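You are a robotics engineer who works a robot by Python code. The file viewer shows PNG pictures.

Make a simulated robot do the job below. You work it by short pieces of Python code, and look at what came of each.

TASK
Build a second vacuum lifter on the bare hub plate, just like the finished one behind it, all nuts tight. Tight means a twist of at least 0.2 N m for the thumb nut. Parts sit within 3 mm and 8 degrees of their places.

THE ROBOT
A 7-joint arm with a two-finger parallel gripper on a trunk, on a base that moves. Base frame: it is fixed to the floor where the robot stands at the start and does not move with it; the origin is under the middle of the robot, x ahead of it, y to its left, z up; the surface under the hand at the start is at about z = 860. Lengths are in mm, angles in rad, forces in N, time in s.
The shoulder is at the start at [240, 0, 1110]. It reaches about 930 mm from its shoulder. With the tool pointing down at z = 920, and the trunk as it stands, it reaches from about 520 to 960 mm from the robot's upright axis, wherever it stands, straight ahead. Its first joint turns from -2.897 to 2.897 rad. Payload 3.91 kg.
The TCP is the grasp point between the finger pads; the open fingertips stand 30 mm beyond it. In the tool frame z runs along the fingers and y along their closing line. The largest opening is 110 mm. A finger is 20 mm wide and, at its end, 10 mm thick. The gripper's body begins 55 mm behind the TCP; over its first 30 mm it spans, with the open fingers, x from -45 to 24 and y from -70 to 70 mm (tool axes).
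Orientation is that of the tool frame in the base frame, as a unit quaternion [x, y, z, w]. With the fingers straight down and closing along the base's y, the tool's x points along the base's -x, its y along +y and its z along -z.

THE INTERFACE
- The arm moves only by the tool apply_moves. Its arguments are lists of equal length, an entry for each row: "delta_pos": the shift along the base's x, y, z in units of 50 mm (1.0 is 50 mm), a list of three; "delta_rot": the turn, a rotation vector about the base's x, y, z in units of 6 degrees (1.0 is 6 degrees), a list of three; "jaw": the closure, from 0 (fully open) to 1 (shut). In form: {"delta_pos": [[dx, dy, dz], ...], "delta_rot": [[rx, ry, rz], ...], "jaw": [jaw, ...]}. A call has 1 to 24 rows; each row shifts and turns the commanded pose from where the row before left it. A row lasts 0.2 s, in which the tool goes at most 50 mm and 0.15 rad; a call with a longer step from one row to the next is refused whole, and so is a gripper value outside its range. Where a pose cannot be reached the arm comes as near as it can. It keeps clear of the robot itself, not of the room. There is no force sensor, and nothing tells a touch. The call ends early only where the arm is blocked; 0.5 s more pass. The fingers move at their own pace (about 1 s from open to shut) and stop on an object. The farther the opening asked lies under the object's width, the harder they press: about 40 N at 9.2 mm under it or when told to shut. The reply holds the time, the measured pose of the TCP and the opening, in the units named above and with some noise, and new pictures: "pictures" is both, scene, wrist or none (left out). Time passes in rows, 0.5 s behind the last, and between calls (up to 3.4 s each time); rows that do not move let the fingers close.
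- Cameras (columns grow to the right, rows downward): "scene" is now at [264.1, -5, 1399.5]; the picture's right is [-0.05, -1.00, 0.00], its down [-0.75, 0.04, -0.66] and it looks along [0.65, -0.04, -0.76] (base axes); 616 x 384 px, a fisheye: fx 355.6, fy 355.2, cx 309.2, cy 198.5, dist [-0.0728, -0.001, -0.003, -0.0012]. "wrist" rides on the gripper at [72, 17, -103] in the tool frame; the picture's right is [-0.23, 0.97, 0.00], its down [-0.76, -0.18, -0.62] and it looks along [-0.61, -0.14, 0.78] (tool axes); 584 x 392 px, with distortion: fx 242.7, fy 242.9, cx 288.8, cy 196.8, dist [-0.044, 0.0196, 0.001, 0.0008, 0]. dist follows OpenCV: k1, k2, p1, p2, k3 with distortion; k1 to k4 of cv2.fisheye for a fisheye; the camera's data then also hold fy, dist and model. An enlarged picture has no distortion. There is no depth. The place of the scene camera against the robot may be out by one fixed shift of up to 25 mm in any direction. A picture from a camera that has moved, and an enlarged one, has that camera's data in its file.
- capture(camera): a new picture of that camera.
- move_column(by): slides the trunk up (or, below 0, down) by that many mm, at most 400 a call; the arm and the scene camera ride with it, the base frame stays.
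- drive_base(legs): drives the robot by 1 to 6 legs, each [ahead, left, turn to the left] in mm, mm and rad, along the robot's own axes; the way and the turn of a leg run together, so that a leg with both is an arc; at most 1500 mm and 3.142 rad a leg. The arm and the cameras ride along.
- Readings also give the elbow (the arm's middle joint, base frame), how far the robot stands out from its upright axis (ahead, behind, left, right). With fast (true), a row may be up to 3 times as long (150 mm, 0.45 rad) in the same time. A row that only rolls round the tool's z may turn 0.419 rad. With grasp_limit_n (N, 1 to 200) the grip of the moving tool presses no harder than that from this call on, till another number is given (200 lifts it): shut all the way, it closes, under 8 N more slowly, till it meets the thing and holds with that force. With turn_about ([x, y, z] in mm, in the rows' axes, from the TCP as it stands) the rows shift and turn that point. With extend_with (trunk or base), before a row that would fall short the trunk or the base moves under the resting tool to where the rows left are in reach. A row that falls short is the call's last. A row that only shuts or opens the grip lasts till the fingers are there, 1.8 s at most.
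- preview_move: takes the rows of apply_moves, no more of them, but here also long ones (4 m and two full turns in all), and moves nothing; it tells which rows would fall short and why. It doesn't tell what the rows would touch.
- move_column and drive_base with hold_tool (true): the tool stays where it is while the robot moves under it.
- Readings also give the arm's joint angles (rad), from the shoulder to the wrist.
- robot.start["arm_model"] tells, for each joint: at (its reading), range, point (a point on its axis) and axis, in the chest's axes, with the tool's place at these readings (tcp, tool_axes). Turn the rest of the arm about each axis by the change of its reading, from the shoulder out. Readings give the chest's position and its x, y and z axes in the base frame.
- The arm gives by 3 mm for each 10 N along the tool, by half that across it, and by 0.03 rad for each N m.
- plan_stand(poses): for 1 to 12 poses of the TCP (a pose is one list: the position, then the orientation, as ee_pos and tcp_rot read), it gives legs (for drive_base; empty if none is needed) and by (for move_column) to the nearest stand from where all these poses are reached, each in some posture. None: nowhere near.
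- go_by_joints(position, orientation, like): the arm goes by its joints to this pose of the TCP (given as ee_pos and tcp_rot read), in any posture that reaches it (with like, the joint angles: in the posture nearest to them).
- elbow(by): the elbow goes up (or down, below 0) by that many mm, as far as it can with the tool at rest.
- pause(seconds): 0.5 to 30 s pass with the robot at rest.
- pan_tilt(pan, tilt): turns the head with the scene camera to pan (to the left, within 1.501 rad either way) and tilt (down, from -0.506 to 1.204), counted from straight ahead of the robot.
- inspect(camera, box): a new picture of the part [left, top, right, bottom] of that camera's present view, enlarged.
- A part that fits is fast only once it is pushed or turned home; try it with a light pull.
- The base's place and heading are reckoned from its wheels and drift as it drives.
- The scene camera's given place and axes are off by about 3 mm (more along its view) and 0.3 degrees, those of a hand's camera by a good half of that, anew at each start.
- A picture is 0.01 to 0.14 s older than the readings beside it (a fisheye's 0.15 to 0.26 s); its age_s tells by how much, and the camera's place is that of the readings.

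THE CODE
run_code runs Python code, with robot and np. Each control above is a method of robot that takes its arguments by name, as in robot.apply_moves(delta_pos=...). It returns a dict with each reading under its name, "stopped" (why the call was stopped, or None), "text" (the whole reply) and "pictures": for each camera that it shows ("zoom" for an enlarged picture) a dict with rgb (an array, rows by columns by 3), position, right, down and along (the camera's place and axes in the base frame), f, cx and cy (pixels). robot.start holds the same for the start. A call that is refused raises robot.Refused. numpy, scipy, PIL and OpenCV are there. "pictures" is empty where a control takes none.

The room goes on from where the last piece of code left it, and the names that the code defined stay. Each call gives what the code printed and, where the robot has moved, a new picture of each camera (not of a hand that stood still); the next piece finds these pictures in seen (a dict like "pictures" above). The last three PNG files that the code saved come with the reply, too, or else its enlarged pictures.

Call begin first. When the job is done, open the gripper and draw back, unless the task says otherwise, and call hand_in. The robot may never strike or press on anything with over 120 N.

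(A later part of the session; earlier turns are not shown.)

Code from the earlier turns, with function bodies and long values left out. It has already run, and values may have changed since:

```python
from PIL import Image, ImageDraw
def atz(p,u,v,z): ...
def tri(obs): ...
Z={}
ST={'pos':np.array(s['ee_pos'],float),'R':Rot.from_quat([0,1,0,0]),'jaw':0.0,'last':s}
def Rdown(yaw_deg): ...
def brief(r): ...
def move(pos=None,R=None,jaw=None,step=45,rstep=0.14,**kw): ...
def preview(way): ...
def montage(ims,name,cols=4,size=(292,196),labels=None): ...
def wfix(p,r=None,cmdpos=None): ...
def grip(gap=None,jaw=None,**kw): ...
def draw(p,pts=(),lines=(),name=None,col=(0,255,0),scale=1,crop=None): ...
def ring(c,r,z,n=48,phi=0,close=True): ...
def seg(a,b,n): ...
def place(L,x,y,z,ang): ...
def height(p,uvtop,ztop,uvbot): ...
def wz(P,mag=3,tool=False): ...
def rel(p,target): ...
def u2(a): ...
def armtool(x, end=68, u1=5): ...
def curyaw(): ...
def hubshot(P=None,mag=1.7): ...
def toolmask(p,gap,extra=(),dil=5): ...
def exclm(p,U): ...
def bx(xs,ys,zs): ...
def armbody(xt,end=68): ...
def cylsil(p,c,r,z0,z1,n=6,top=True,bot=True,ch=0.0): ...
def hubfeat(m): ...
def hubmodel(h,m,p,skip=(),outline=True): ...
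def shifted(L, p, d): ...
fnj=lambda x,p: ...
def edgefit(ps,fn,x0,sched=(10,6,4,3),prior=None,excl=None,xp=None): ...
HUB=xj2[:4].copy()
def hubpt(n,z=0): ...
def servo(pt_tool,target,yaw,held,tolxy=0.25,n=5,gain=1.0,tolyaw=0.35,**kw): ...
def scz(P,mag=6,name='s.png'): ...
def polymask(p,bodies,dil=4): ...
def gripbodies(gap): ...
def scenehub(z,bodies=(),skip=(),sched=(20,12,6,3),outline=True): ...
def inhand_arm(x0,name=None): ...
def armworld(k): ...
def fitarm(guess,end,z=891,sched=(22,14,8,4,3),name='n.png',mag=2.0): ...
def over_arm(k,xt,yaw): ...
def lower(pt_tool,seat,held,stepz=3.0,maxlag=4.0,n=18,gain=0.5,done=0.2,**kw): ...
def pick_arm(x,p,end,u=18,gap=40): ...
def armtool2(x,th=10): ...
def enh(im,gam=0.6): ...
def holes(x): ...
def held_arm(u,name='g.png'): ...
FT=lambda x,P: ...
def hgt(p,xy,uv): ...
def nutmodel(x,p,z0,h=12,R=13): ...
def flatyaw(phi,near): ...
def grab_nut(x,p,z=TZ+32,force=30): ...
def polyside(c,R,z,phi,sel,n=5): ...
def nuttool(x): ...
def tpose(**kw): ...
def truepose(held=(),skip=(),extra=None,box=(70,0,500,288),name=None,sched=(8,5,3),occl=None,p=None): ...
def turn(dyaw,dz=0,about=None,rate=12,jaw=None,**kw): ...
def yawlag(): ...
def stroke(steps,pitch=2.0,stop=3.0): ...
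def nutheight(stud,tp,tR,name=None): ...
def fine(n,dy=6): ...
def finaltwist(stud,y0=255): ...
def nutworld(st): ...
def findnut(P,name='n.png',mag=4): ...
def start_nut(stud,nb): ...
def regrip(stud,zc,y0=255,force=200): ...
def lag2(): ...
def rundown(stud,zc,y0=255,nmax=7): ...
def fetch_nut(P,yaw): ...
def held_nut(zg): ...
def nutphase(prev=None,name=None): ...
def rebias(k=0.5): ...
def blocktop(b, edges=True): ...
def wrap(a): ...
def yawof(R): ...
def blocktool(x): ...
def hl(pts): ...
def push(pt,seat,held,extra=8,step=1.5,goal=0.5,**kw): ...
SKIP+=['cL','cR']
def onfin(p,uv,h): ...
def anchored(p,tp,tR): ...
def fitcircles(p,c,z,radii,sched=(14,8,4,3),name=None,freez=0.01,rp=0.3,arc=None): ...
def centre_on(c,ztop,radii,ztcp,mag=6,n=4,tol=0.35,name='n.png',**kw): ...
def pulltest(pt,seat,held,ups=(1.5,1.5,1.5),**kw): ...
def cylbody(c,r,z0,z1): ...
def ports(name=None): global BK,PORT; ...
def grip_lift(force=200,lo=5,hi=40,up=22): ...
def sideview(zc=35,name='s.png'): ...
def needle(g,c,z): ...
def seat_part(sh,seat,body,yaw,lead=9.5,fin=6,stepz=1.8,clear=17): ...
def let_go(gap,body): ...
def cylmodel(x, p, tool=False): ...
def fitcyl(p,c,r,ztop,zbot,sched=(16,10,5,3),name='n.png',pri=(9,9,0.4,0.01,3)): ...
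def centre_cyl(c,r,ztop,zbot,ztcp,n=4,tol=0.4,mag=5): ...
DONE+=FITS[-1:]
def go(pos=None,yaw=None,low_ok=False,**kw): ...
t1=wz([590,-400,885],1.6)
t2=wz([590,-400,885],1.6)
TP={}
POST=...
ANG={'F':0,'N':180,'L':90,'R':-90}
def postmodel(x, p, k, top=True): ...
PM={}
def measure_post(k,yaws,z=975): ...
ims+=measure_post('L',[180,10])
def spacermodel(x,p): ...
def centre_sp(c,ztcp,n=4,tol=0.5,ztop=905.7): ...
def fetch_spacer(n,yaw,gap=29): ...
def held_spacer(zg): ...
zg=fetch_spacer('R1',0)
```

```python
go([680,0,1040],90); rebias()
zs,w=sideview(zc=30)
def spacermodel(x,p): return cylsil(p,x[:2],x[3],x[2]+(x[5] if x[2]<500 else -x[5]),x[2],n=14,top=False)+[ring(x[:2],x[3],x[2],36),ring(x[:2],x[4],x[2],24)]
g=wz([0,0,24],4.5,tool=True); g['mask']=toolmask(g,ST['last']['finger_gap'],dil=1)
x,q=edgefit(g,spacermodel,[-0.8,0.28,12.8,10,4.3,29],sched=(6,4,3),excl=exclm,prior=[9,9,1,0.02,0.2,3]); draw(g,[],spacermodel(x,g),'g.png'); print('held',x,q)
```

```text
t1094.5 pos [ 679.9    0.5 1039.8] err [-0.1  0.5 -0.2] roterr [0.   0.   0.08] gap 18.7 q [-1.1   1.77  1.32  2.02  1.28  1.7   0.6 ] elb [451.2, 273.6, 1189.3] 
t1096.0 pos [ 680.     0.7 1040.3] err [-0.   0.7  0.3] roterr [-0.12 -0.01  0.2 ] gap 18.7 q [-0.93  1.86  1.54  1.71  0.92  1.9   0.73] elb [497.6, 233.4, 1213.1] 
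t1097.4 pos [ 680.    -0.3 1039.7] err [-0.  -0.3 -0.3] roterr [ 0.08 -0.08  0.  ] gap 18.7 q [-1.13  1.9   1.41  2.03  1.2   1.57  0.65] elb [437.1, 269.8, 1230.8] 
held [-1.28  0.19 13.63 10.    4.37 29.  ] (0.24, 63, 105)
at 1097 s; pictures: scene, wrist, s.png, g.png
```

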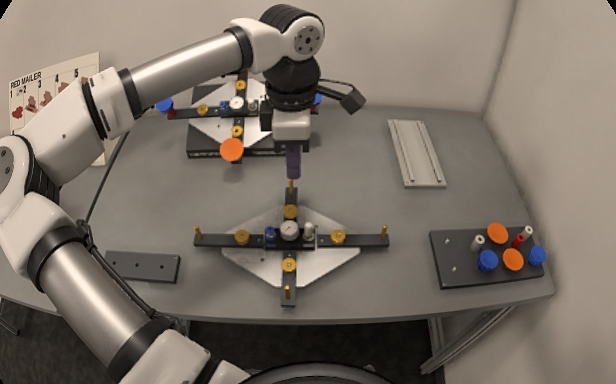

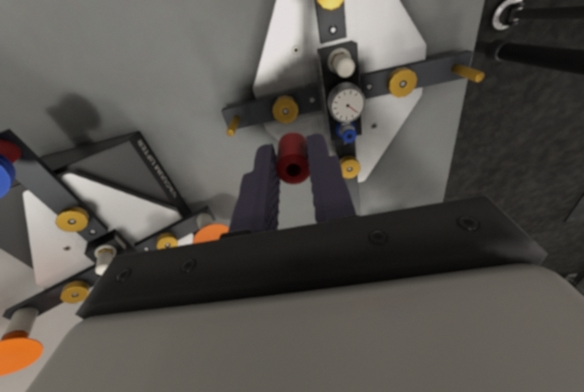

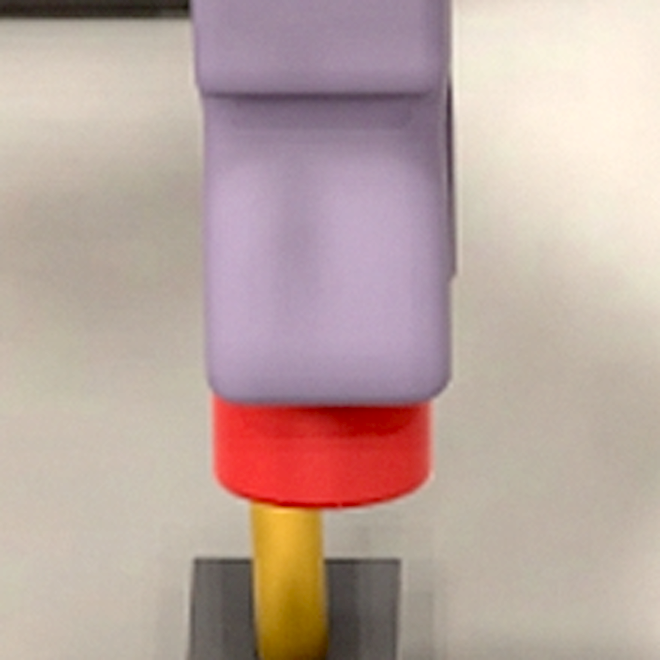

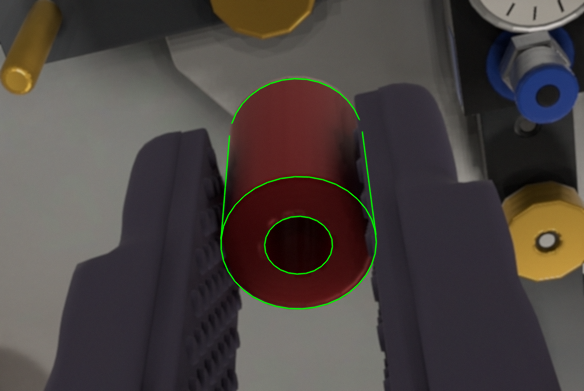

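```python
FULL=dict(box=(0,0,584,392))
def post_lines(k,p,d=(0,0),top=False,zb=0):
    P=POST[k]; z=HUB[2]+10; c=P[:2]+np.array(d[:2])
    L=cylsil(p,c,3.65,z+zb,z+38,n=24,top=top,bot=(zb==0))
    return L
def arm_lines(k,d=(0,0)):
    P=POST[k]; E=[seg([13.8,-10,0],[13.8,10,0],10)]+[seg([-30,s_*11.8,0],[12,s_*11.8,0],12) for s_ in (-1,1)]
    return place(E,P[0]+d[0],P[1]+d[1],HUB[2]+10,ANG[k]+HUB[3])
def post_servo(k,pt,body,zt,n=6,tol=0.25,gain=0.65,lines=None,name='n.png'):
    for i in range(n):
        tp,tR,d,q,p=truepose(body,occl=DONE,skip=SKIP,**FULL)
        g=anchored(wz(POST[k]+[0,0,25],4.5),tp,tR); g['mask']=toolmask(g,ST['last']['finger_gap'],body,dil=4)
        fn=lines or (lambda x,p:post_lines(k,p,x))
        dd,q2=edgefit(g,fn,[0,0],sched=(8,4,3),excl=exclm,prior=[2,2]); draw(g,[],fn(dd,g)+arm_lines(k,dd),name)
        tgt=np.r_[POST[k][:2]+dd,zt]; e=tgt-(tp+tR.apply(pt)); print(' e',e,'post shift',dd,q2,'hub',q,'tilt',np.degrees(tR.apply([0,0,1])[:2]))
        if (np.linalg.norm(e[:2])<tol and abs(e[2])<0.9) or i==n-1: return tgt,e
        move(ST['pos']+e*gain,step=5,quiet=True)
sb=np.array([-1.25,0.2,43.3]); spbody=cylbody(sb,10.3,13,43.5)
PT=HUB[2]+10+39
go([POST['R'][0],POST['R'][1],1000],180); rebias(); go([POST['R'][0],POST['R'][1],PT+sb[2]+7],step=12)
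tgt,e=post_servo('R',sb,spbody,PT+2)
```

```text
t1100.2 pos [ 630.4 -155.5 1000. ] err [-0.65 -1.05 -0.  ] roterr [ 0.23 -0.   -0.23] gap 18.7 q [-0.78  1.91  1.47  2.15  1.23  1.47 -1.37] elb [526.4, 191.8, 1232.5] 
t1101.2 pos [ 632.1 -152.4  972.9] err [1.05 2.05 0.16] roterr [ 0.11 -0.   -0.34] gap 18.7 q [-0.78  1.87  1.53  2.17  1.3   1.44 -1.38] elb [531.6, 193.5, 1215.3] 
 e [ 1.01 -2.13 -4.43] post shift [-0.11 -0.52] (0.73, 57, 73) hub (0.1, 79, array([ 0.4, -0.2])) tilt [-0.02 -0.04]
 e [ 0.34 -1.07 -1.73] post shift [-0.21 -0.41] (0.62, 50, 73) hub (0.09, 76, array([ 0.3, -0.2])) tilt [-0.05  0.05]
 e [ 0.22 -0.22 -1.17] post shift [-0.12 -0.41] (0.84, 49, 73) hub (0.1, 76, array([ 0.3, -0.4])) tilt [0.02 0.03]
 e [ 0.08  0.04 -0.42] post shift [-0.16 -0.38] (0.59, 47, 73) hub (0.08, 74, array([ 0.2, -0.2])) tilt [-0.02  0.06]
at 1103 s; pictures: scene, wrist, n.png
```

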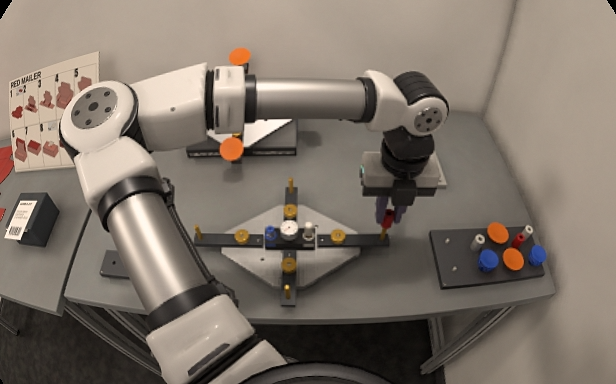

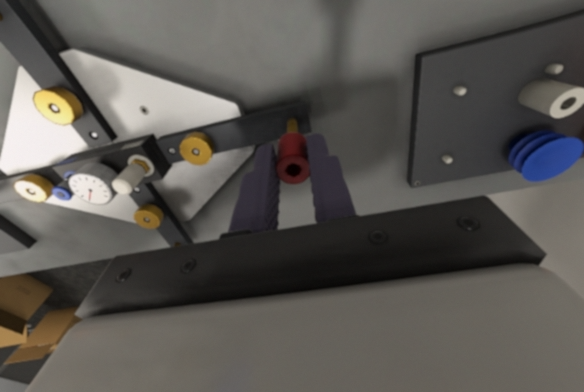

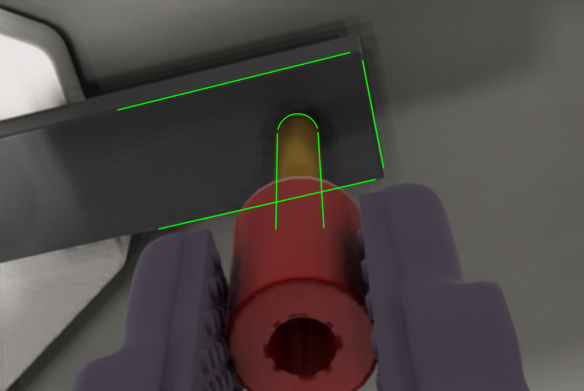

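```python
def slide(pt,seat,body,top,maxlag=4.0,n=30,fin=3.0):
    base=None;stuck=0
    for i in range(n):
        tp,tR,d,q,p=truepose(body,occl=DONE,skip=SKIP,**FULL); e=tp+tR.apply(pt)-seat
        if base is None: base=tp[2]-ST['pos'][2]
        lag=tp[2]-ST['pos'][2]-base; print(' e',e,'lag %.1f'%lag,q[:2],len(q[2]))
        if lag>fin and e[2]<2.5: return e,lag
        if e[2]<-4: return e,lag
        dz=-2.0 if (e[2]>top-5 or e[2]<4) else -4.0; k_=0.3 if np.linalg.norm(e[:2])<1.5 else 0
        if lag>maxlag:
            stuck+=1; dz=1.5
            if stuck>3: return e,lag
        elif lag>2.3: dz=-1.2
        move(ST['pos']+[-e[0]*k_,-e[1]*k_,dz],step=2,quiet=True,tol=12)
    return e,lag
seat=np.r_[tgt[:2],HUB[2]+10]
e,lag=slide(sb,seat,spbody,39)
```

```text
e [-0.1  -0.03 41.4 ] lag 0.0 (0.08, 75) 2
 e [-1.23 -1.11 39.11] lag -0.3 (0.11, 70) 2
 e [-0.6  -0.48 37.75] lag 0.3 (0.08, 70) 2
 e [-0.84 -0.39 34.58] lag -0.8 (0.1, 64) 2
 e [-0.56 -0.44 33.33] lag -0.1 (0.11, 64) 2
 e [-0.45 -0.21 28.44] lag -1.0 (0.11, 60) 2
 e [-0.35 -0.15 25.67] lag 0.3 (0.15, 58) 2
 e [ 0.02  0.22 21.47] lag 0.1 (0.14, 59) 2
 e [-0.03  0.23 17.55] lag 0.1 (0.14, 58) 2
 e [-0.26  0.21 13.5 ] lag 0.1 (0.14, 56) 2
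 e [-0.26 -0.08  9.87] lag 0.5 (0.16, 56) 2
 e [-0.54 -0.46  5.34] lag -0.1 (0.17, 53) 2
 e [-0.23 -0.09  2.54] lag 1.1 (0.11, 53) 2
 e [-0.18  0.2   0.26] lag 0.9 (0.2, 52) 2
 e [-0.13  0.26 -0.71] lag 1.9 (0.13, 50) 2
 e [-0.08  0.25 -1.3 ] lag 3.3 (0.2, 51) 2
at 1114 s; pictures: scene, wrist, 2165_zoom.png, 2167_zoom.png, 2169_zoom.png
```

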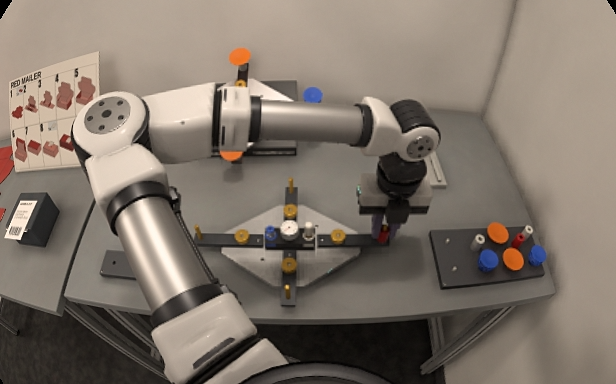

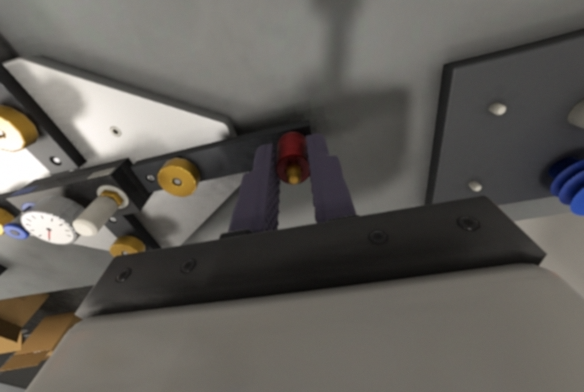

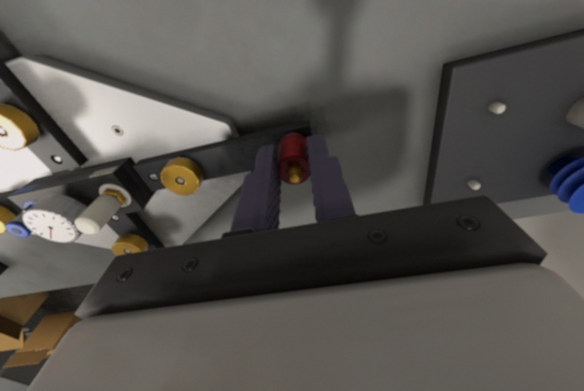

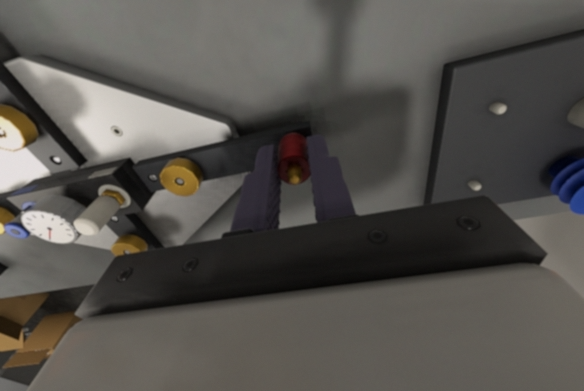

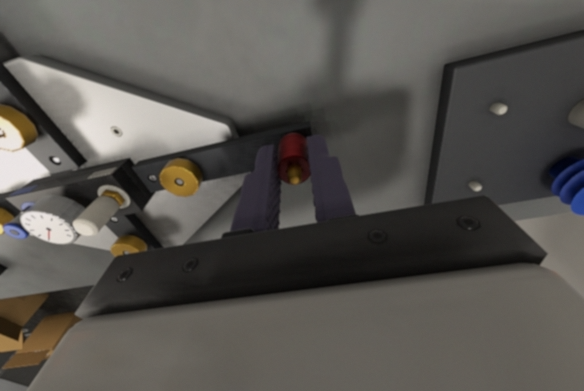

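```python
def release(gap,lag):
    move(ST['pos']+[0,0,max(0,lag-1)],step=3,quiet=True,tol=15); grip(gap,quiet=True)
    move(ST['pos']+[0,0,35],step=7,quiet=True); move(ST['pos']+[0,0,45],step=25); rebias()
release(32,lag); POST['R'][:2]=tgt[:2]
DONE+=cylbody(POST['R'],10,883,914)
z=scz(POST['R']+[0,0,15])
SZT=904.0
def centre_sp(c,ztcp,n=4,tol=0.5):
    for i in range(n):
        p=wz([c[0],c[1],SZT-10],4.5); p['mask']=toolmask(p,ST['last']['finger_gap'],dil=2)
        x,q=edgefit(p,spacermodel,[c[0],c[1],SZT,10,4.3,29],sched=(18,10,5,3),excl=exclm,prior=[9,9,0.01,0.2,0.2,1]); c=x[:2]; draw(p,[],spacermodel(x,p),'n.png')
        e=np.array([c[0],c[1],ztcp])-p['tp']; print(' centre e',e,x,q)
        assert np.linalg.norm(e[:2])<5
        if (np.linalg.norm(e[:2])<tol and abs(e[2])<1.0) or i==n-1: return x,p
        move(ST['pos']+e*(0.7 if np.linalg.norm(e)<3 else 1),step=7,quiet=True)
def held_spacer(zg):
    g=wz([0,0,24],4.5,tool=True); g['mask']=toolmask(g,ST['last']['finger_gap'],dil=1)
    x,q=edgefit(g,spacermodel,[0,0,zg-903.5,10,4.3,29],sched=(14,8,4,3),excl=exclm,prior=[9,9,0.8,0.02,0.2,1.5]); draw(g,[],spacermodel(x,g),'g.png'); print('held',x,q,zg-903.5); return x
go([620,-250,1010],60)
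zg=fetch_spacer('W1',-25,gap=28)
go([680,-100,1020],60); go([POST['F'][0],POST['F'][1],1010],90); xs=held_spacer(zg)
```

```text
t1117.6 pos [ 633.3 -155.2 1004.9] err [-0.12  1.11  0.63] roterr [0.   0.11 0.34] gap 31.8 q [-0.78  1.91  1.46  2.14  1.23  1.47 -1.37] elb [526.5, 190.5, 1234.3] 
t1121.2 pos [ 619.7 -249.5 1011.2] err [-0.3  0.5  1.2] roterr [-0.11  0.2   0.  ] gap 31.8 q [-0.48  1.74  1.38  2.04  1.33  1.66  0.51] elb [590.0, 109.1, 1172.3] 
t1123.9 pos [ 608.4 -345.1  985.9] err [-0.21 -0.54  0.9 ] roterr [ 0.16  0.2  -0.07] gap 28.0 q [-0.2   1.64  1.41  1.89  1.46  1.71  1.88] elb [618.2, 12.7, 1139.1] 
 centre e [-0.04 -0.73 -7.4 ] [ 608.36 -345.11  904.      9.95    4.28   29.17] (0.21, 102, 105)
 centre e [-0.99  0.7   0.23] [ 608.43 -344.1   904.      9.96    4.29   29.2 ] (0.27, 100, 105)
 centre e [ 0.5  -0.31  0.08] [ 608.27 -344.73  904.      9.99    4.29   29.31] (0.23, 99, 105)
 centre e [  0.51  -0.3  -23.92] [ 608.27 -344.72  904.     10.      4.29   29.29] (0.22, 99, 105)
 centre e [-0.19  0.23 -0.08] [ 608.44 -344.82  904.     10.01    4.3    29.6 ] (0.24, 101, 105)
t1128.4 pos [ 608.  -345.2  917.1] err [-0.38 -0.09  0.26] roterr [ 0.16  0.2  -0.07] gap 18.0 q [-0.21  1.55  1.53  1.91  1.57  1.62  1.88] elb [620.1, 15.3, 1106.7] 
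t1130.9 pos [ 608.4 -343.6 1011.8] err [ 0.02  1.51 -0.04] roterr [ 0.16  0.2  -0.07] gap 18.0 q [-0.2   1.7   1.38  1.86  1.39  1.72  1.88] elb [616.4, 10.6, 1159.5] 
t1133.6 pos [ 680.1  -97.7 1021.5] err [0.1 2.3 1.5] roterr [-0.37  0.18  0.  ] gap 18.0 q [-0.86  1.74  1.35  2.02  1.32  1.69  0.9 ] elb [517.9, 220.4, 1172.6] 
t1134.9 pos [ 744.1   11.9 1009.8] err [ 1.02  2.06 -0.2 ] roterr [-0.16 -0.16 -0.16] gap 18.0 q [-1.    1.72  1.41  1.83  1.38  1.69  0.72] elb [479.5, 260.7, 1164.2] 
held [-0.35  0.18 13.83 10.    4.37 30.03] (0.13, 60, 105) 13.512335350740727
at 1135 s; pictures: scene, wrist, s.png, n.png, g.png
```

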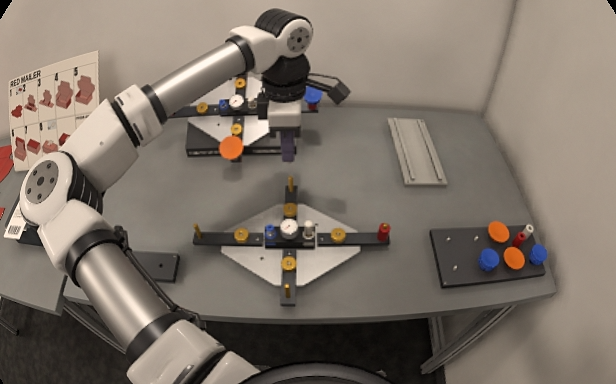

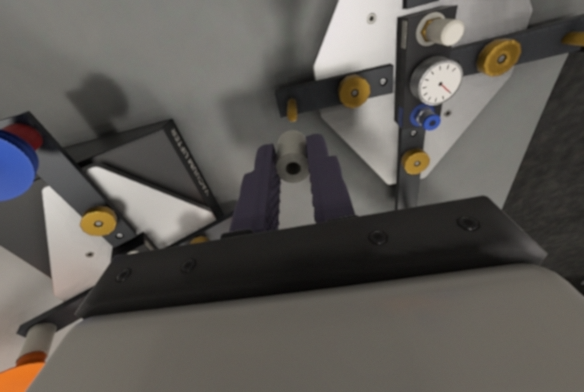

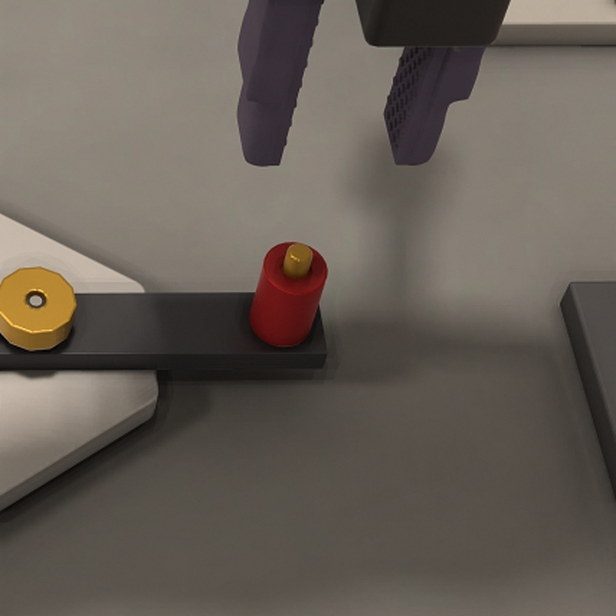

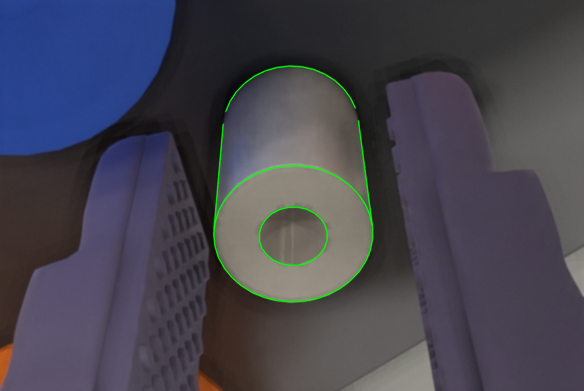

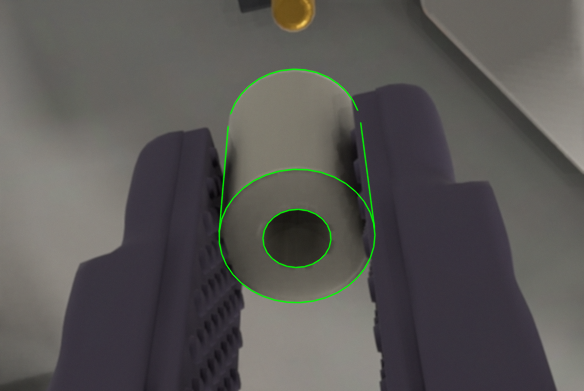

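```python
def put_spacer(k,xs):
    sb=np.array([xs[0]+(xs[5]-29.4)*0.25,xs[1],xs[2]+29.6]); body=cylbody(sb,10.3,xs[2],sb[2]+0.3)
    rebias(); go([POST[k][0],POST[k][1],PT+sb[2]+7],step=12)
    tgt,e=post_servo(k,sb,body,PT+1.8); assert np.linalg.norm(e[:2])<0.9
    e,lag=slide(sb,np.r_[tgt[:2],HUB[2]+10],body,39)
    if e[2]<2:
        release(32,lag); POST[k][:2]=tgt[:2]; DONE.extend(cylbody(POST[k],10,883,914)); scz(POST[k]+[0,0,15]); return True
    return False
print(put_spacer('F',xs))
```

```text
t1136.1 pos [744.9   9.7 972.7] err [ 1.82 -0.14 -0.17] roterr [-0.24 -0.08 -0.16] gap 18.0 q [-1.    1.68  1.46  1.85  1.44  1.64  0.71] elb [483.2, 258.6, 1149.8] 
 e [-0.41  0.16 -5.37] post shift [0.19 0.66] (0.97, 51, 73) hub (0.13, 58, array([-0.1, -0.2])) tilt [ 0.05 -0.14]
 e [ 0.91  0.49 -2.46] post shift [0.17 0.75] (0.78, 47, 73) hub (0.11, 58, array([-0.4, -0.1])) tilt [ 0.16 -0.14]
 e [ 1.02 -0.38 -0.48] post shift [0.14 0.72] (0.74, 48, 73) hub (0.11, 58, array([-0. , -0.2])) tilt [ 0.1 -0.1]
 e [ 0.27  0.14 -0.52] post shift [0.14 0.69] (0.82, 45, 73) hub (0.13, 57, array([-0.1, -0.1])) tilt [ 0.1  -0.18]
 e [ 0.05  0.32 -0.11] post shift [0.18 0.76] (0.64, 45, 73) hub (0.13, 57, array([-0.2, -0.1])) tilt [ 0.16 -0.13]
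 e [0.15 0.55 0.4 ] post shift [0.19 0.82] (0.74, 43, 73) hub (0.13, 57, array([-0. , -0.1])) tilt [ 0.19 -0.15]
 e [-0.15 -0.55 40.38] lag 0.0 (0.14, 57) 2
 e [-0.04  0.87 39.14] lag 0.8 (0.13, 57) 2
 e [ 0.15 -0.24 37.06] lag 0.7 (0.1, 56) 2
 e [ 0.19 -0.7  34.3 ] lag -0.1 (0.13, 54) 2
 e [ 0.21 -0.68 33.4 ] lag 1.0 (0.09, 53) 2
 e [-0.02 -0.13 28.96] lag 0.6 (0.09, 53) 2
 e [ 0.44 -0.04 24.75] lag 0.4 (0.08, 51) 2
 e [ 0.29 -0.15 21.21] lag 0.8 (0.11, 47) 2
 e [ 0.52 -0.09 17.25] lag 0.9 (0.11, 48) 2
 e [ 0.49 -0.1  13.66] lag 1.3 (0.12, 47) 2
 e [-0.22  0.03  8.98] lag 0.6 (0.14, 45) 2
 e [-0.05  0.09  5.1 ] lag 0.7 (0.12, 45) 2
 e [-0.16  0.04  1.72] lag 1.3 (0.12, 41) 2
 e [-0.08 -0.06  0.13] lag 1.7 (0.16, 39) 2
 e [ 0.47 -0.1  -0.38] lag 3.2 (0.11, 40) 2
t1152.5 pos [ 742.7    8.3 1006.2] err [-1.1  -2.53  0.91] roterr [-0.16 -0.16 -0.16] gap 31.4 q [-1.    1.73  1.42  1.84  1.38  1.67  0.72] elb [481.8, 255.9, 1167.6] 
True
at 1152 s; pictures: scene, wrist, n.png, s.png
```

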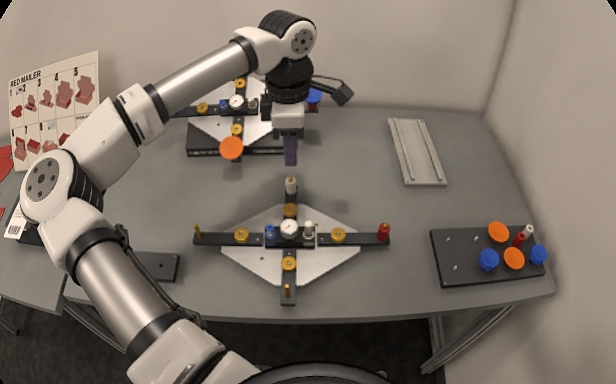

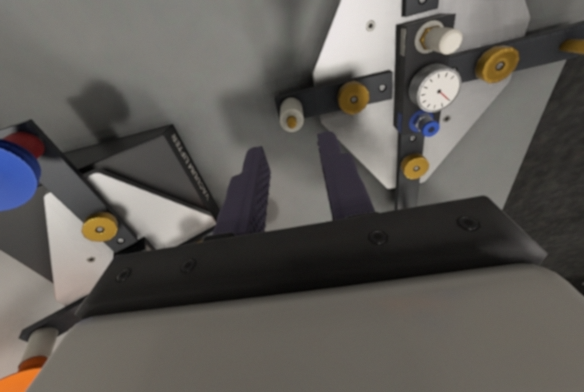

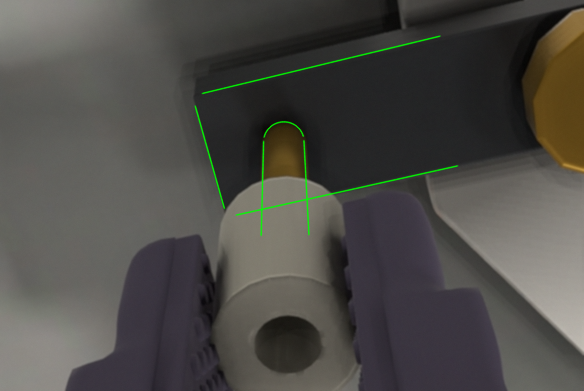

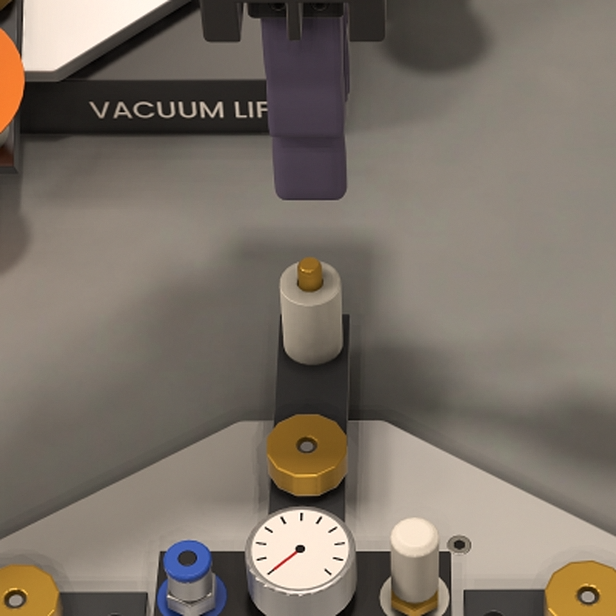

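```python
go([650,-250,1010],20); go([595,-390,1000],-20); go([595,-400,1000],-82)
zg=fetch_spacer('R2',-82,gap=27)
go([595,-380,1015],-82); go([610,-300,1020],10); go([640,0,1030],10); go([POST['L'][0],POST['L'][1],1010],10); xs=held_spacer(zg)
```

```text
t1154.8 pos [ 650.1 -248.1 1011.1] err [0.1 1.9 1.1] roterr [0.09 0.13 0.15] gap 31.4 q [-0.47  1.72  1.38  1.95  1.36  1.69  1.28] elb [593.0, 106.8, 1168.0] 
t1156.2 pos [ 595.5 -389.9  999.7] err [ 0.5  0.1 -0.3] roterr [ 0.4   0.28 -0.15] gap 31.4 q [-0.07  1.7   1.43  1.79  1.4   1.68  1.76] elb [619.4, -32.2, 1160.7] 
t1158.2 pos [ 593.3 -398.5  999.5] err [-1.7  1.5 -0.5] roterr [-0.09  0.08 -0.05] gap 31.4 q [-0.04  1.66  1.39  1.76  1.44  1.73  2.83] elb [619.0, -44.8, 1141.4] 
t1159.2 pos [ 605.8 -443.9  983.2] err [-0.76  1.38 -1.8 ] roterr [-0.01  0.16 -0.05] gap 26.9 q [0.08 1.66 1.43 1.6  1.48 1.71 2.88] elb [617.5, -85.1, 1136.4] 
 centre e [ 1.17 -1.5  -6.91] [ 607.86 -446.44  904.      9.96    4.29   29.11] (0.17, 104, 105)
 centre e [-0.87 -0.15 -0.71] [ 607.45 -446.39  904.      9.96    4.3    29.06] (0.18, 101, 105)
 centre e [ 0.08 -0.37 -0.16] [ 606.7  -446.81  904.      9.97    4.3    29.14] (0.2, 101, 105)
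 centre e [  0.07  -0.38 -24.16] [ 606.7  -446.82  904.      9.97    4.3    29.08] (0.18, 101, 105)
 centre e [ 0.58  0.67 -0.09] [ 607.89 -446.52  904.      9.95    4.3    29.17] (0.25, 104, 105)
 centre e [ 0.69 -0.01 -0.31] [ 608.04 -446.09  904.      9.96    4.3    29.2 ] (0.24, 102, 105)
t1163.9 pos [ 607.5 -445.4  917.9] err [-0.1   1.4   1.52] roterr [-0.09  0.08 -0.05] gap 18.7 q [0.07 1.57 1.52 1.62 1.56 1.62 2.88] elb [621.1, -88.7, 1105.5] 
t1166.6 pos [ 608.2 -445.5 1012.4] err [0.6  1.3  1.02] roterr [-0.09  0.08 -0.05] gap 18.7 q [0.09 1.7  1.41 1.58 1.44 1.73 2.89] elb [611.7, -90.8, 1153.1] 
t1167.4 pos [ 593.4 -380.3 1016.5] err [-1.6 -0.3  1.5] roterr [-0.09  0.08 -0.05] gap 18.7 q [-0.09  1.7   1.36  1.81  1.4   1.74  2.83] elb [623.2, -27.9, 1155.6] 
t1170.2 pos [ 608.7 -299.6 1019.7] err [-1.3  0.4 -0.3] roterr [-0.01  0.11 -0.02] gap 18.7 q [-0.34  1.8   1.4   1.96  1.29  1.64  1.32] elb [601.8, 58.9, 1193.0] 
t1172.3 pos [ 640.1   -0.9 1032. ] err [ 0.1 -0.9  2. ] roterr [-0.11 -0.01 -0.24] gap 18.7 q [-1.17  1.71  1.28  2.17  1.29  1.72  1.93] elb [431.8, 290.5, 1171.9] 
t1173.7 pos [ 631.   175.7 1010. ] err [0.02 0.96 0.  ] roterr [-0.11 -0.01 -0.13] gap 18.7 q [-1.53  1.66  1.35  2.06  1.38  1.72  2.42] elb [313.6, 333.0, 1155.9] 
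held [-1.54  0.09 15.11  9.99  4.35 29.94] (0.24, 64, 105) 14.022079805642534
at 1174 s; pictures: scene, wrist, n.png, g.png
```

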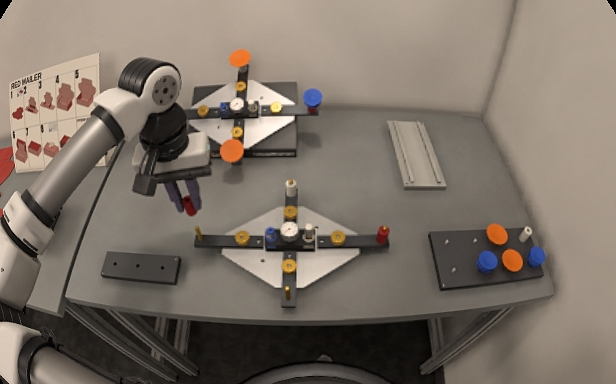

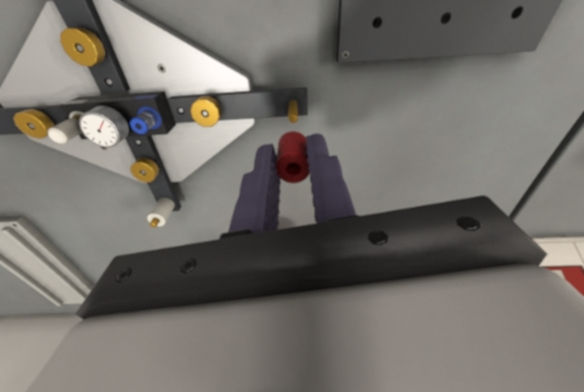

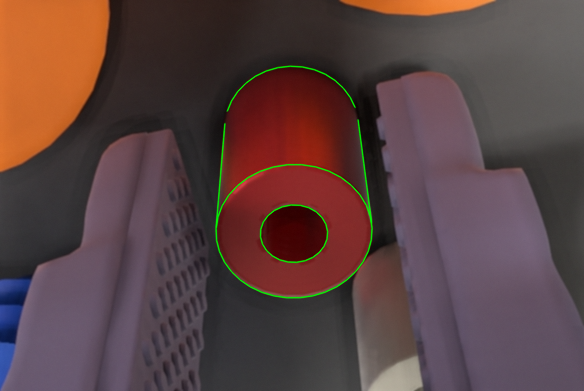

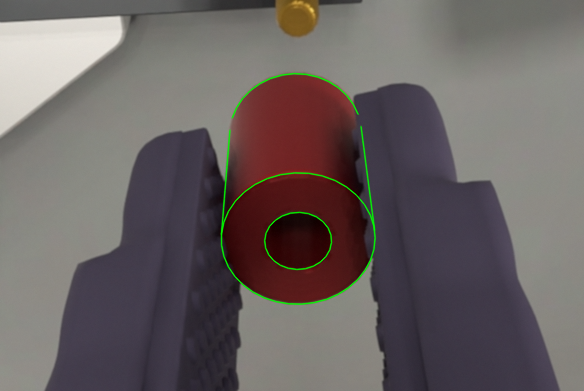

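```python
xs[0]=-1.2; xs[2]=14.5
print(put_spacer('L',xs))
```

```text
t1174.9 pos [629.  175.9 974.8] err [-1.98  1.16  1.26] roterr [ 0.   -0.   -0.13] gap 18.7 q [-1.54  1.62  1.42  2.09  1.45  1.68  2.41] elb [307.4, 332.7, 1135.8] 
 e [-0.46  0.96 -5.95] post shift [0.04 0.51] (0.63, 54, 73) hub (0.18, 68, array([ 0.2, -0.7])) tilt [-0.03  0.03]
 e [-0.63  0.19 -2.66] post shift [-0.09  0.4 ] (0.82, 51, 73) hub (0.21, 68, array([ 0.2, -0.6])) tilt [-0.    0.02]
 e [-0.68 -0.27 -1.23] post shift [-0.08  0.36] (0.84, 49, 73) hub (0.15, 67, array([ 0.1, -0.7])) tilt [ 0.01 -0.03]
 e [-0.58 -0.3  -0.37] post shift [-0.1   0.43] (0.75, 48, 73) hub (0.22, 68, array([ 0.2, -0.4])) tilt [-0.04  0.01]
 e [ 0.15 -0.28  0.25] post shift [-0.16  0.32] (0.64, 45, 73) hub (0.17, 66, array([ 0.2, -0.7])) tilt [0.02 0.05]
 e [0.52 0.34 0.18] post shift [0.03 0.47] (0.56, 44, 73) hub (0.2, 67, array([ 0.2, -0.8])) tilt [-0.05  0.01]
 e [-0.5  -0.35 40.61] lag 0.0 (0.19, 67) 2
 e [-0.63 -0.83 39.45] lag 0.8 (0.21, 67) 2
 e [ 0.03 -0.01 37.41] lag 0.8 (0.17, 68) 2
 e [ 0.27 -0.1  34.87] lag 0.3 (0.18, 66) 2
 e [ 0.32  0.05 32.82] lag 0.2 (0.23, 66) 2
 e [ 0.36  0.05 30.29] lag 1.7 (0.17, 64) 2
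 e [ 0.48  0.13 25.23] lag 0.6 (0.19, 63) 2
 e [ 0.36  0.12 21.71] lag 1.1 (0.19, 62) 2
 e [ 0.34  0.11 17.16] lag 0.5 (0.22, 63) 2
 e [ 0.42  0.13 13.25] lag 0.6 (0.22, 62) 2
 e [ 0.29 -0.09  9.81] lag 1.2 (0.24, 62) 2
 e [ 0.2  -0.04  5.7 ] lag 1.1 (0.21, 62) 2
 e [ 0.98 -0.13  1.68] lag 1.1 (0.24, 62) 2
 e [0.48 0.09 0.08] lag 1.5 (0.2, 62) 2
 e [ 0.34  0.03 -0.26] lag 3.1 (0.2, 62) 2
t1191.9 pos [ 628.4  175.2 1008.1] err [-0.12 -0.    2.91] roterr [-0.01  0.11 -0.13] gap 31.7 q [-1.53  1.67  1.36  2.07  1.38  1.71  2.41] elb [309.4, 331.8, 1155.3] 
True
at 1192 s; pictures: scene, wrist, n.png, s.png
```

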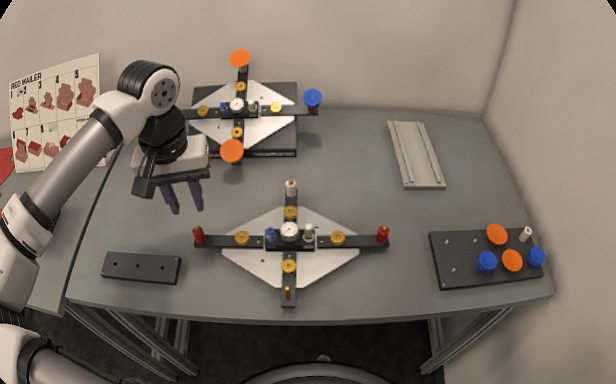

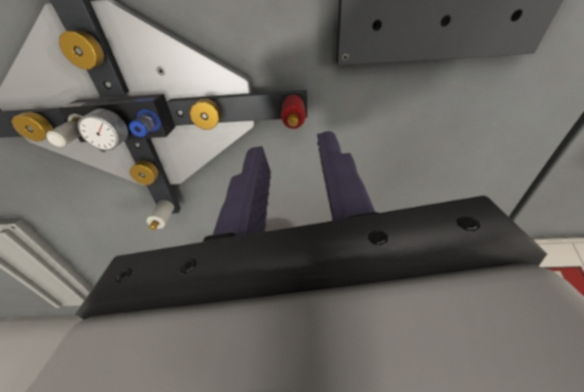

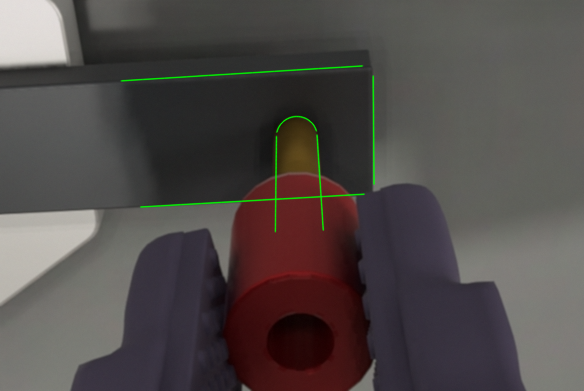

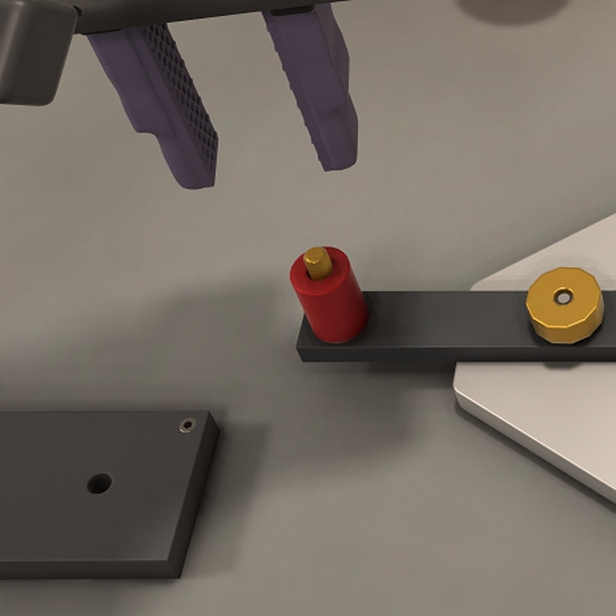

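```python
go([640,0,1030],10); go([610,-300,1020],0); go([600,-390,1000],-30); go([600,-400,1000],-88)
r=go([625,-440,985],-88,jaw=1-28/110); print(r['stands out'],r['robot x, y, heading'], 'beyond TCP:',r['stands out'][3]+24.2-440)
w=wz([625,-500,880],2.0); Image.fromarray(w['rgb']).save('a.png')
q_=lambda y:list(Rdown(y).as_quat())
print(robot.plan_stand(poses=[[518,10,1000]+q_(90),[518,10,925]+q_(90)])['text'])
```

```text
t1193.4 pos [ 639.7    1.1 1031.5] err [-0.3  1.1  1.5] roterr [ 0.11  0.01 -0.13] gap 31.7 q [-1.18  1.77  1.32  2.17  1.27  1.66  1.94] elb [430.3, 290.2, 1190.6] 
t1195.4 pos [ 609.6 -299.8 1021. ] err [-0.4  0.2  1. ] roterr [-0.    0.34  0.11] gap 31.7 q [-0.35  1.86  1.47  1.96  1.25  1.55  1.51] elb [596.3, 60.7, 1223.7] 
t1196.6 pos [ 597.8 -388.9  999.9] err [-2.2  1.1 -0.1] roterr [ 0.22 -0.06 -0.13] gap 31.7 q [-0.09  1.8   1.52  1.79  1.34  1.57  1.96] elb [614.0, -28.3, 1193.5] 
t1198.6 pos [ 599.6 -399.3  999.9] err [-0.4  0.7 -0.1] roterr [ 0.24  0.09 -0.06] gap 31.7 q [-0.05  1.74  1.47  1.76  1.39  1.64  2.96] elb [614.9, -39.8, 1175.4] 
t1200.3 pos [ 621.6 -437.   984.2] err [-3.4  3.  -0.8] roterr [ 0.09 -0.24  0.75] gap 27.6 q [0.07 1.55 1.39 1.6  1.59 1.76 3.  ] elb [619.1, -80.4, 1124.8] 
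[670.0, 340.0, 340.0, 460.0] [19.8, -24.1, -0.005] beyond TCP: 44.19999999999999
legs: []
by: -100.0
at 1200 s; pictures: scene, wrist, a.png
```

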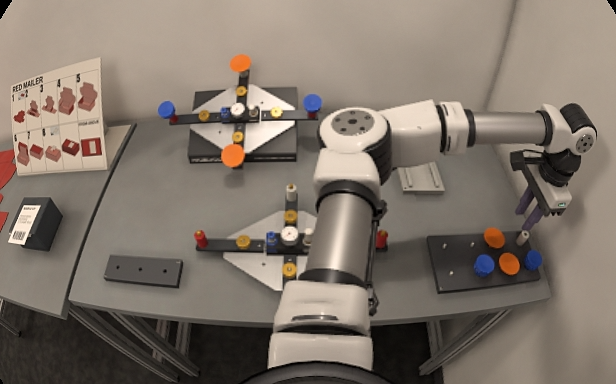

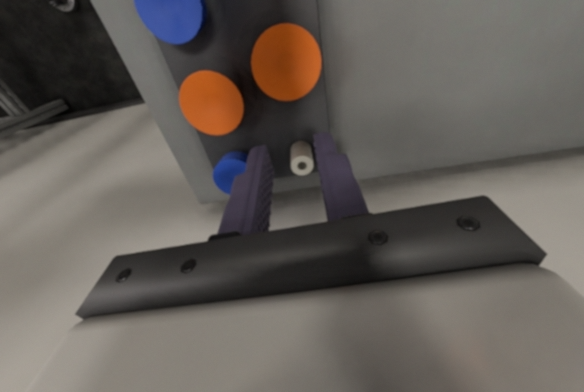

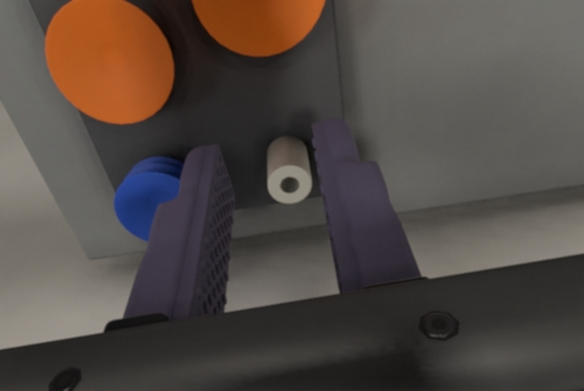

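```python
go([620,-430,990],-78); rebias(0.8)
TP['W2']=np.array([625.0,-477.0,904])
zg=fetch_spacer('W2',-78,gap=28); print(ST['last']['stands out'])
go([600,-380,1020],-78); go([610,-300,1020],10); go([620,-100,1030],90); go([600,10,1030],90)
r=robot.move_column(by=-110,hold_tool=True); print(r['text']); ST['last']=r; brief(r)
```

```text
t1201.1 pos [ 618.2 -428.9  991.8] err [-1.8  1.1  1.8] roterr [-0.02  0.16  0.09] gap 27.6 q [0.04 1.54 1.39 1.64 1.59 1.75 2.83] elb [623.6, -70.8, 1130.5] 
t1201.9 pos [ 624.  -476.2  985.7] err [-1.   0.8  0.7] roterr [ 0.07  0.09 -0.07] gap 27.6 q [0.17 1.55 1.41 1.46 1.61 1.73 2.88] elb [611.2, -120.5, 1132.3] 
 centre e [-0.82 -0.74 -5.9 ] [ 624.75 -477.98  904.      9.98    4.33   29.33] (0.24, 88, 105)
 centre e [-0.49 -0.92 -1.32] [ 624.56 -478.45  904.      9.99    4.35   29.5 ] (0.23, 85, 105)
 centre e [-0.41 -0.25 -0.31] [ 624.83 -478.16  904.      9.97    4.33   29.44] (0.18, 86, 105)
 centre e [ -0.41  -0.25 -24.31] [ 624.82 -478.16  904.      9.97    4.34   29.44] (0.18, 87, 105)
 centre e [0.18 1.65 0.83] [ 624.9  -476.81  904.      9.84    4.3    29.23] (0.2, 94, 105)
 centre e [ 0.22 -0.89 -0.36] [ 624.67 -478.67  904.     10.01    4.38   29.81] (0.21, 90, 105)
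t1206.5 pos [ 624.3 -478.1  917.3] err [ 0.76 -0.62 -0.15] roterr [-0.   -0.    0.02] gap 18.5 q [0.17 1.48 1.46 1.47 1.67 1.67 2.88] elb [612.0, -116.4, 1087.3] 
t1209.3 pos [ 623.9 -478.5 1012.1] err [ 0.36 -1.02 -0.35] roterr [-0.   -0.    0.02] gap 18.5 q [0.18 1.66 1.39 1.42 1.51 1.76 2.88] elb [608.3, -121.1, 1146.3] 
[665.0, 340.0, 340.0, 502.0]
t1210.4 pos [ 600.7 -381.9 1017.2] err [ 0.7 -1.9 -2.8] roterr [-0.16 -0.02  0.02] gap 18.5 q [-0.09  1.7   1.38  1.78  1.4   1.72  2.78] elb [618.4, -26.3, 1160.9] 
t1213.0 pos [ 609.9 -300.4 1020.1] err [-0.1 -0.4  0.1] roterr [-0.11 -0.01  0.21] gap 18.5 q [-0.34  1.8   1.41  1.96  1.3   1.62  1.32] elb [600.0, 63.2, 1195.5] 
t1215.8 pos [ 620.8 -100.4 1027.8] err [ 0.8 -0.4 -2.2] roterr [-0.16 -0.32  0.  ] gap 18.5 q [-0.96  1.9   1.36  2.21  1.19  1.54  0.3 ] elb [481.0, 235.7, 1230.1] 
t1217.0 pos [ 600.6    9.9 1026.6] err [ 0.6 -0.1 -3.4] roterr [-0.   -0.32  0.  ] gap 18.5 q [-1.3   1.82  1.29  2.29  1.21  1.6   0.54] elb [384.3, 299.5, 1207.1] 
clock: 1219.3
ee_pos: [600.5, 10.1, 1027.0]
tcp_rot: [-0.707, 0.707, -0.003, 0.001]
finger_gap: 18.5
joint angles: [-1.288, 1.925, 1.068, 2.133, 0.998, 1.766, 0.576]
elbow: [383.3, 286.7, 1141.7]
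trunk travel left (down, up): [-515.0, 167.0]
robot x, y, heading: [19.8, -24.2, -0.005]
stands out: [634.0, 340.0, 381.0, 340.0]
chest position: [161.6, -23.3, 1001.5]
chest axes: [[1.0, 0.0003, 0.0], [-0.0003, 1.0, 0.0], [0.0, 0.0, 1.0]]
head pan, tilt: [-0.002, 0.867]
t1219.3 pos [ 600.5   10.1 1027. ] err [ 0.5  0.1 -3. ] roterr [-0.16 -0.32  0.  ] gap 18.5 q [-1.29  1.93  1.07  2.13  1.    1.77  0.58] elb [383.3, 286.7, 1141.7]
at 1219 s; pictures: scene, wrist, n.png
```

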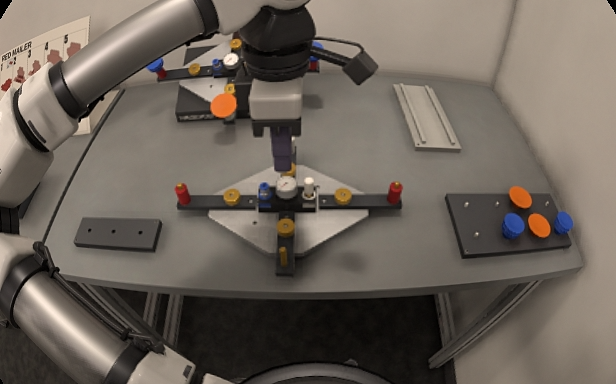

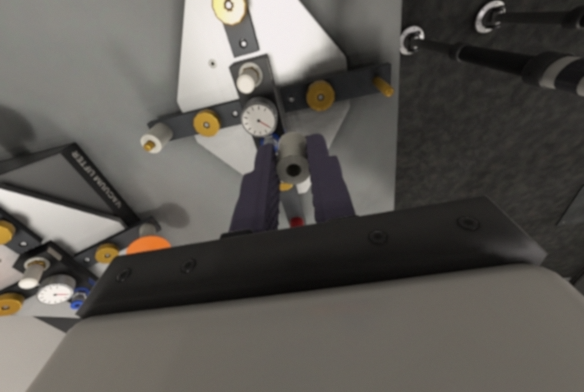

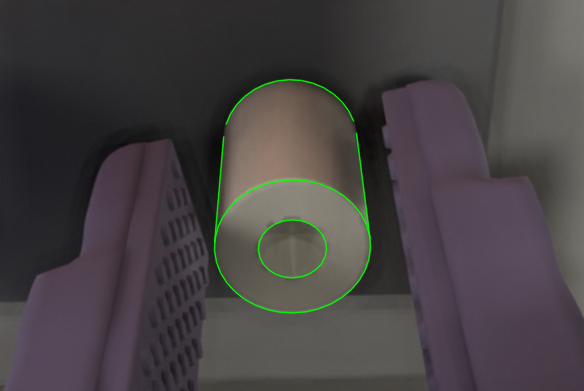

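```python
rebias(0.8)
P=POST['N']; print(P)
r=preview([([P[0],P[1],1010],Rdown(90)),([P[0],P[1],970],Rdown(90)),([P[0],P[1],923],Rdown(90))])
if 'every row' in r['text']:
    go([P[0],P[1],1005],90,step=20); xs=held_spacer(zg); print(ST['last']['text'])
```

```text
[518.34   9.71 883.44]
every row is in reach
t1220.7 pos [ 518.8   11.5 1003.4] err [ 0.46  1.79 -1.6 ] roterr [-0.16 -0.32  0.  ] gap 18.5 q [-1.45  1.86  0.94  2.38  0.91  1.75  0.48] elb [330.9, 308.7, 1125.0] 
held [-1.66  0.13 13.97 10.    4.38 30.42] (0.18, 58, 105) 13.856072123360832
clock: 1220.7
ee_pos: [518.8, 11.5, 1003.4]
tcp_rot: [0.707, -0.707, 0.003, -0.001]
finger_gap: 18.5
joint angles: [-1.447, 1.861, 0.944, 2.384, 0.913, 1.747, 0.478]
elbow: [330.9, 308.7, 1125.0]
joints allow a turn about the tool's z of: [2.618, -0.349]
trunk travel left (down, up): [-515.0, 167.0]
robot x, y, heading: [19.8, -24.2, -0.005]
stands out: [553.0, 340.0, 403.0, 340.0]
chest position: [161.7, -23.3, 1001.5]
chest axes: [[1.0, 0.0003, -0.0001], [-0.0003, 1.0, 0.0], [0.0001, 0.0, 1.0]]
head pan, tilt: [-0.002, 0.867]
at 1221 s; pictures: scene, wrist, g.png
```

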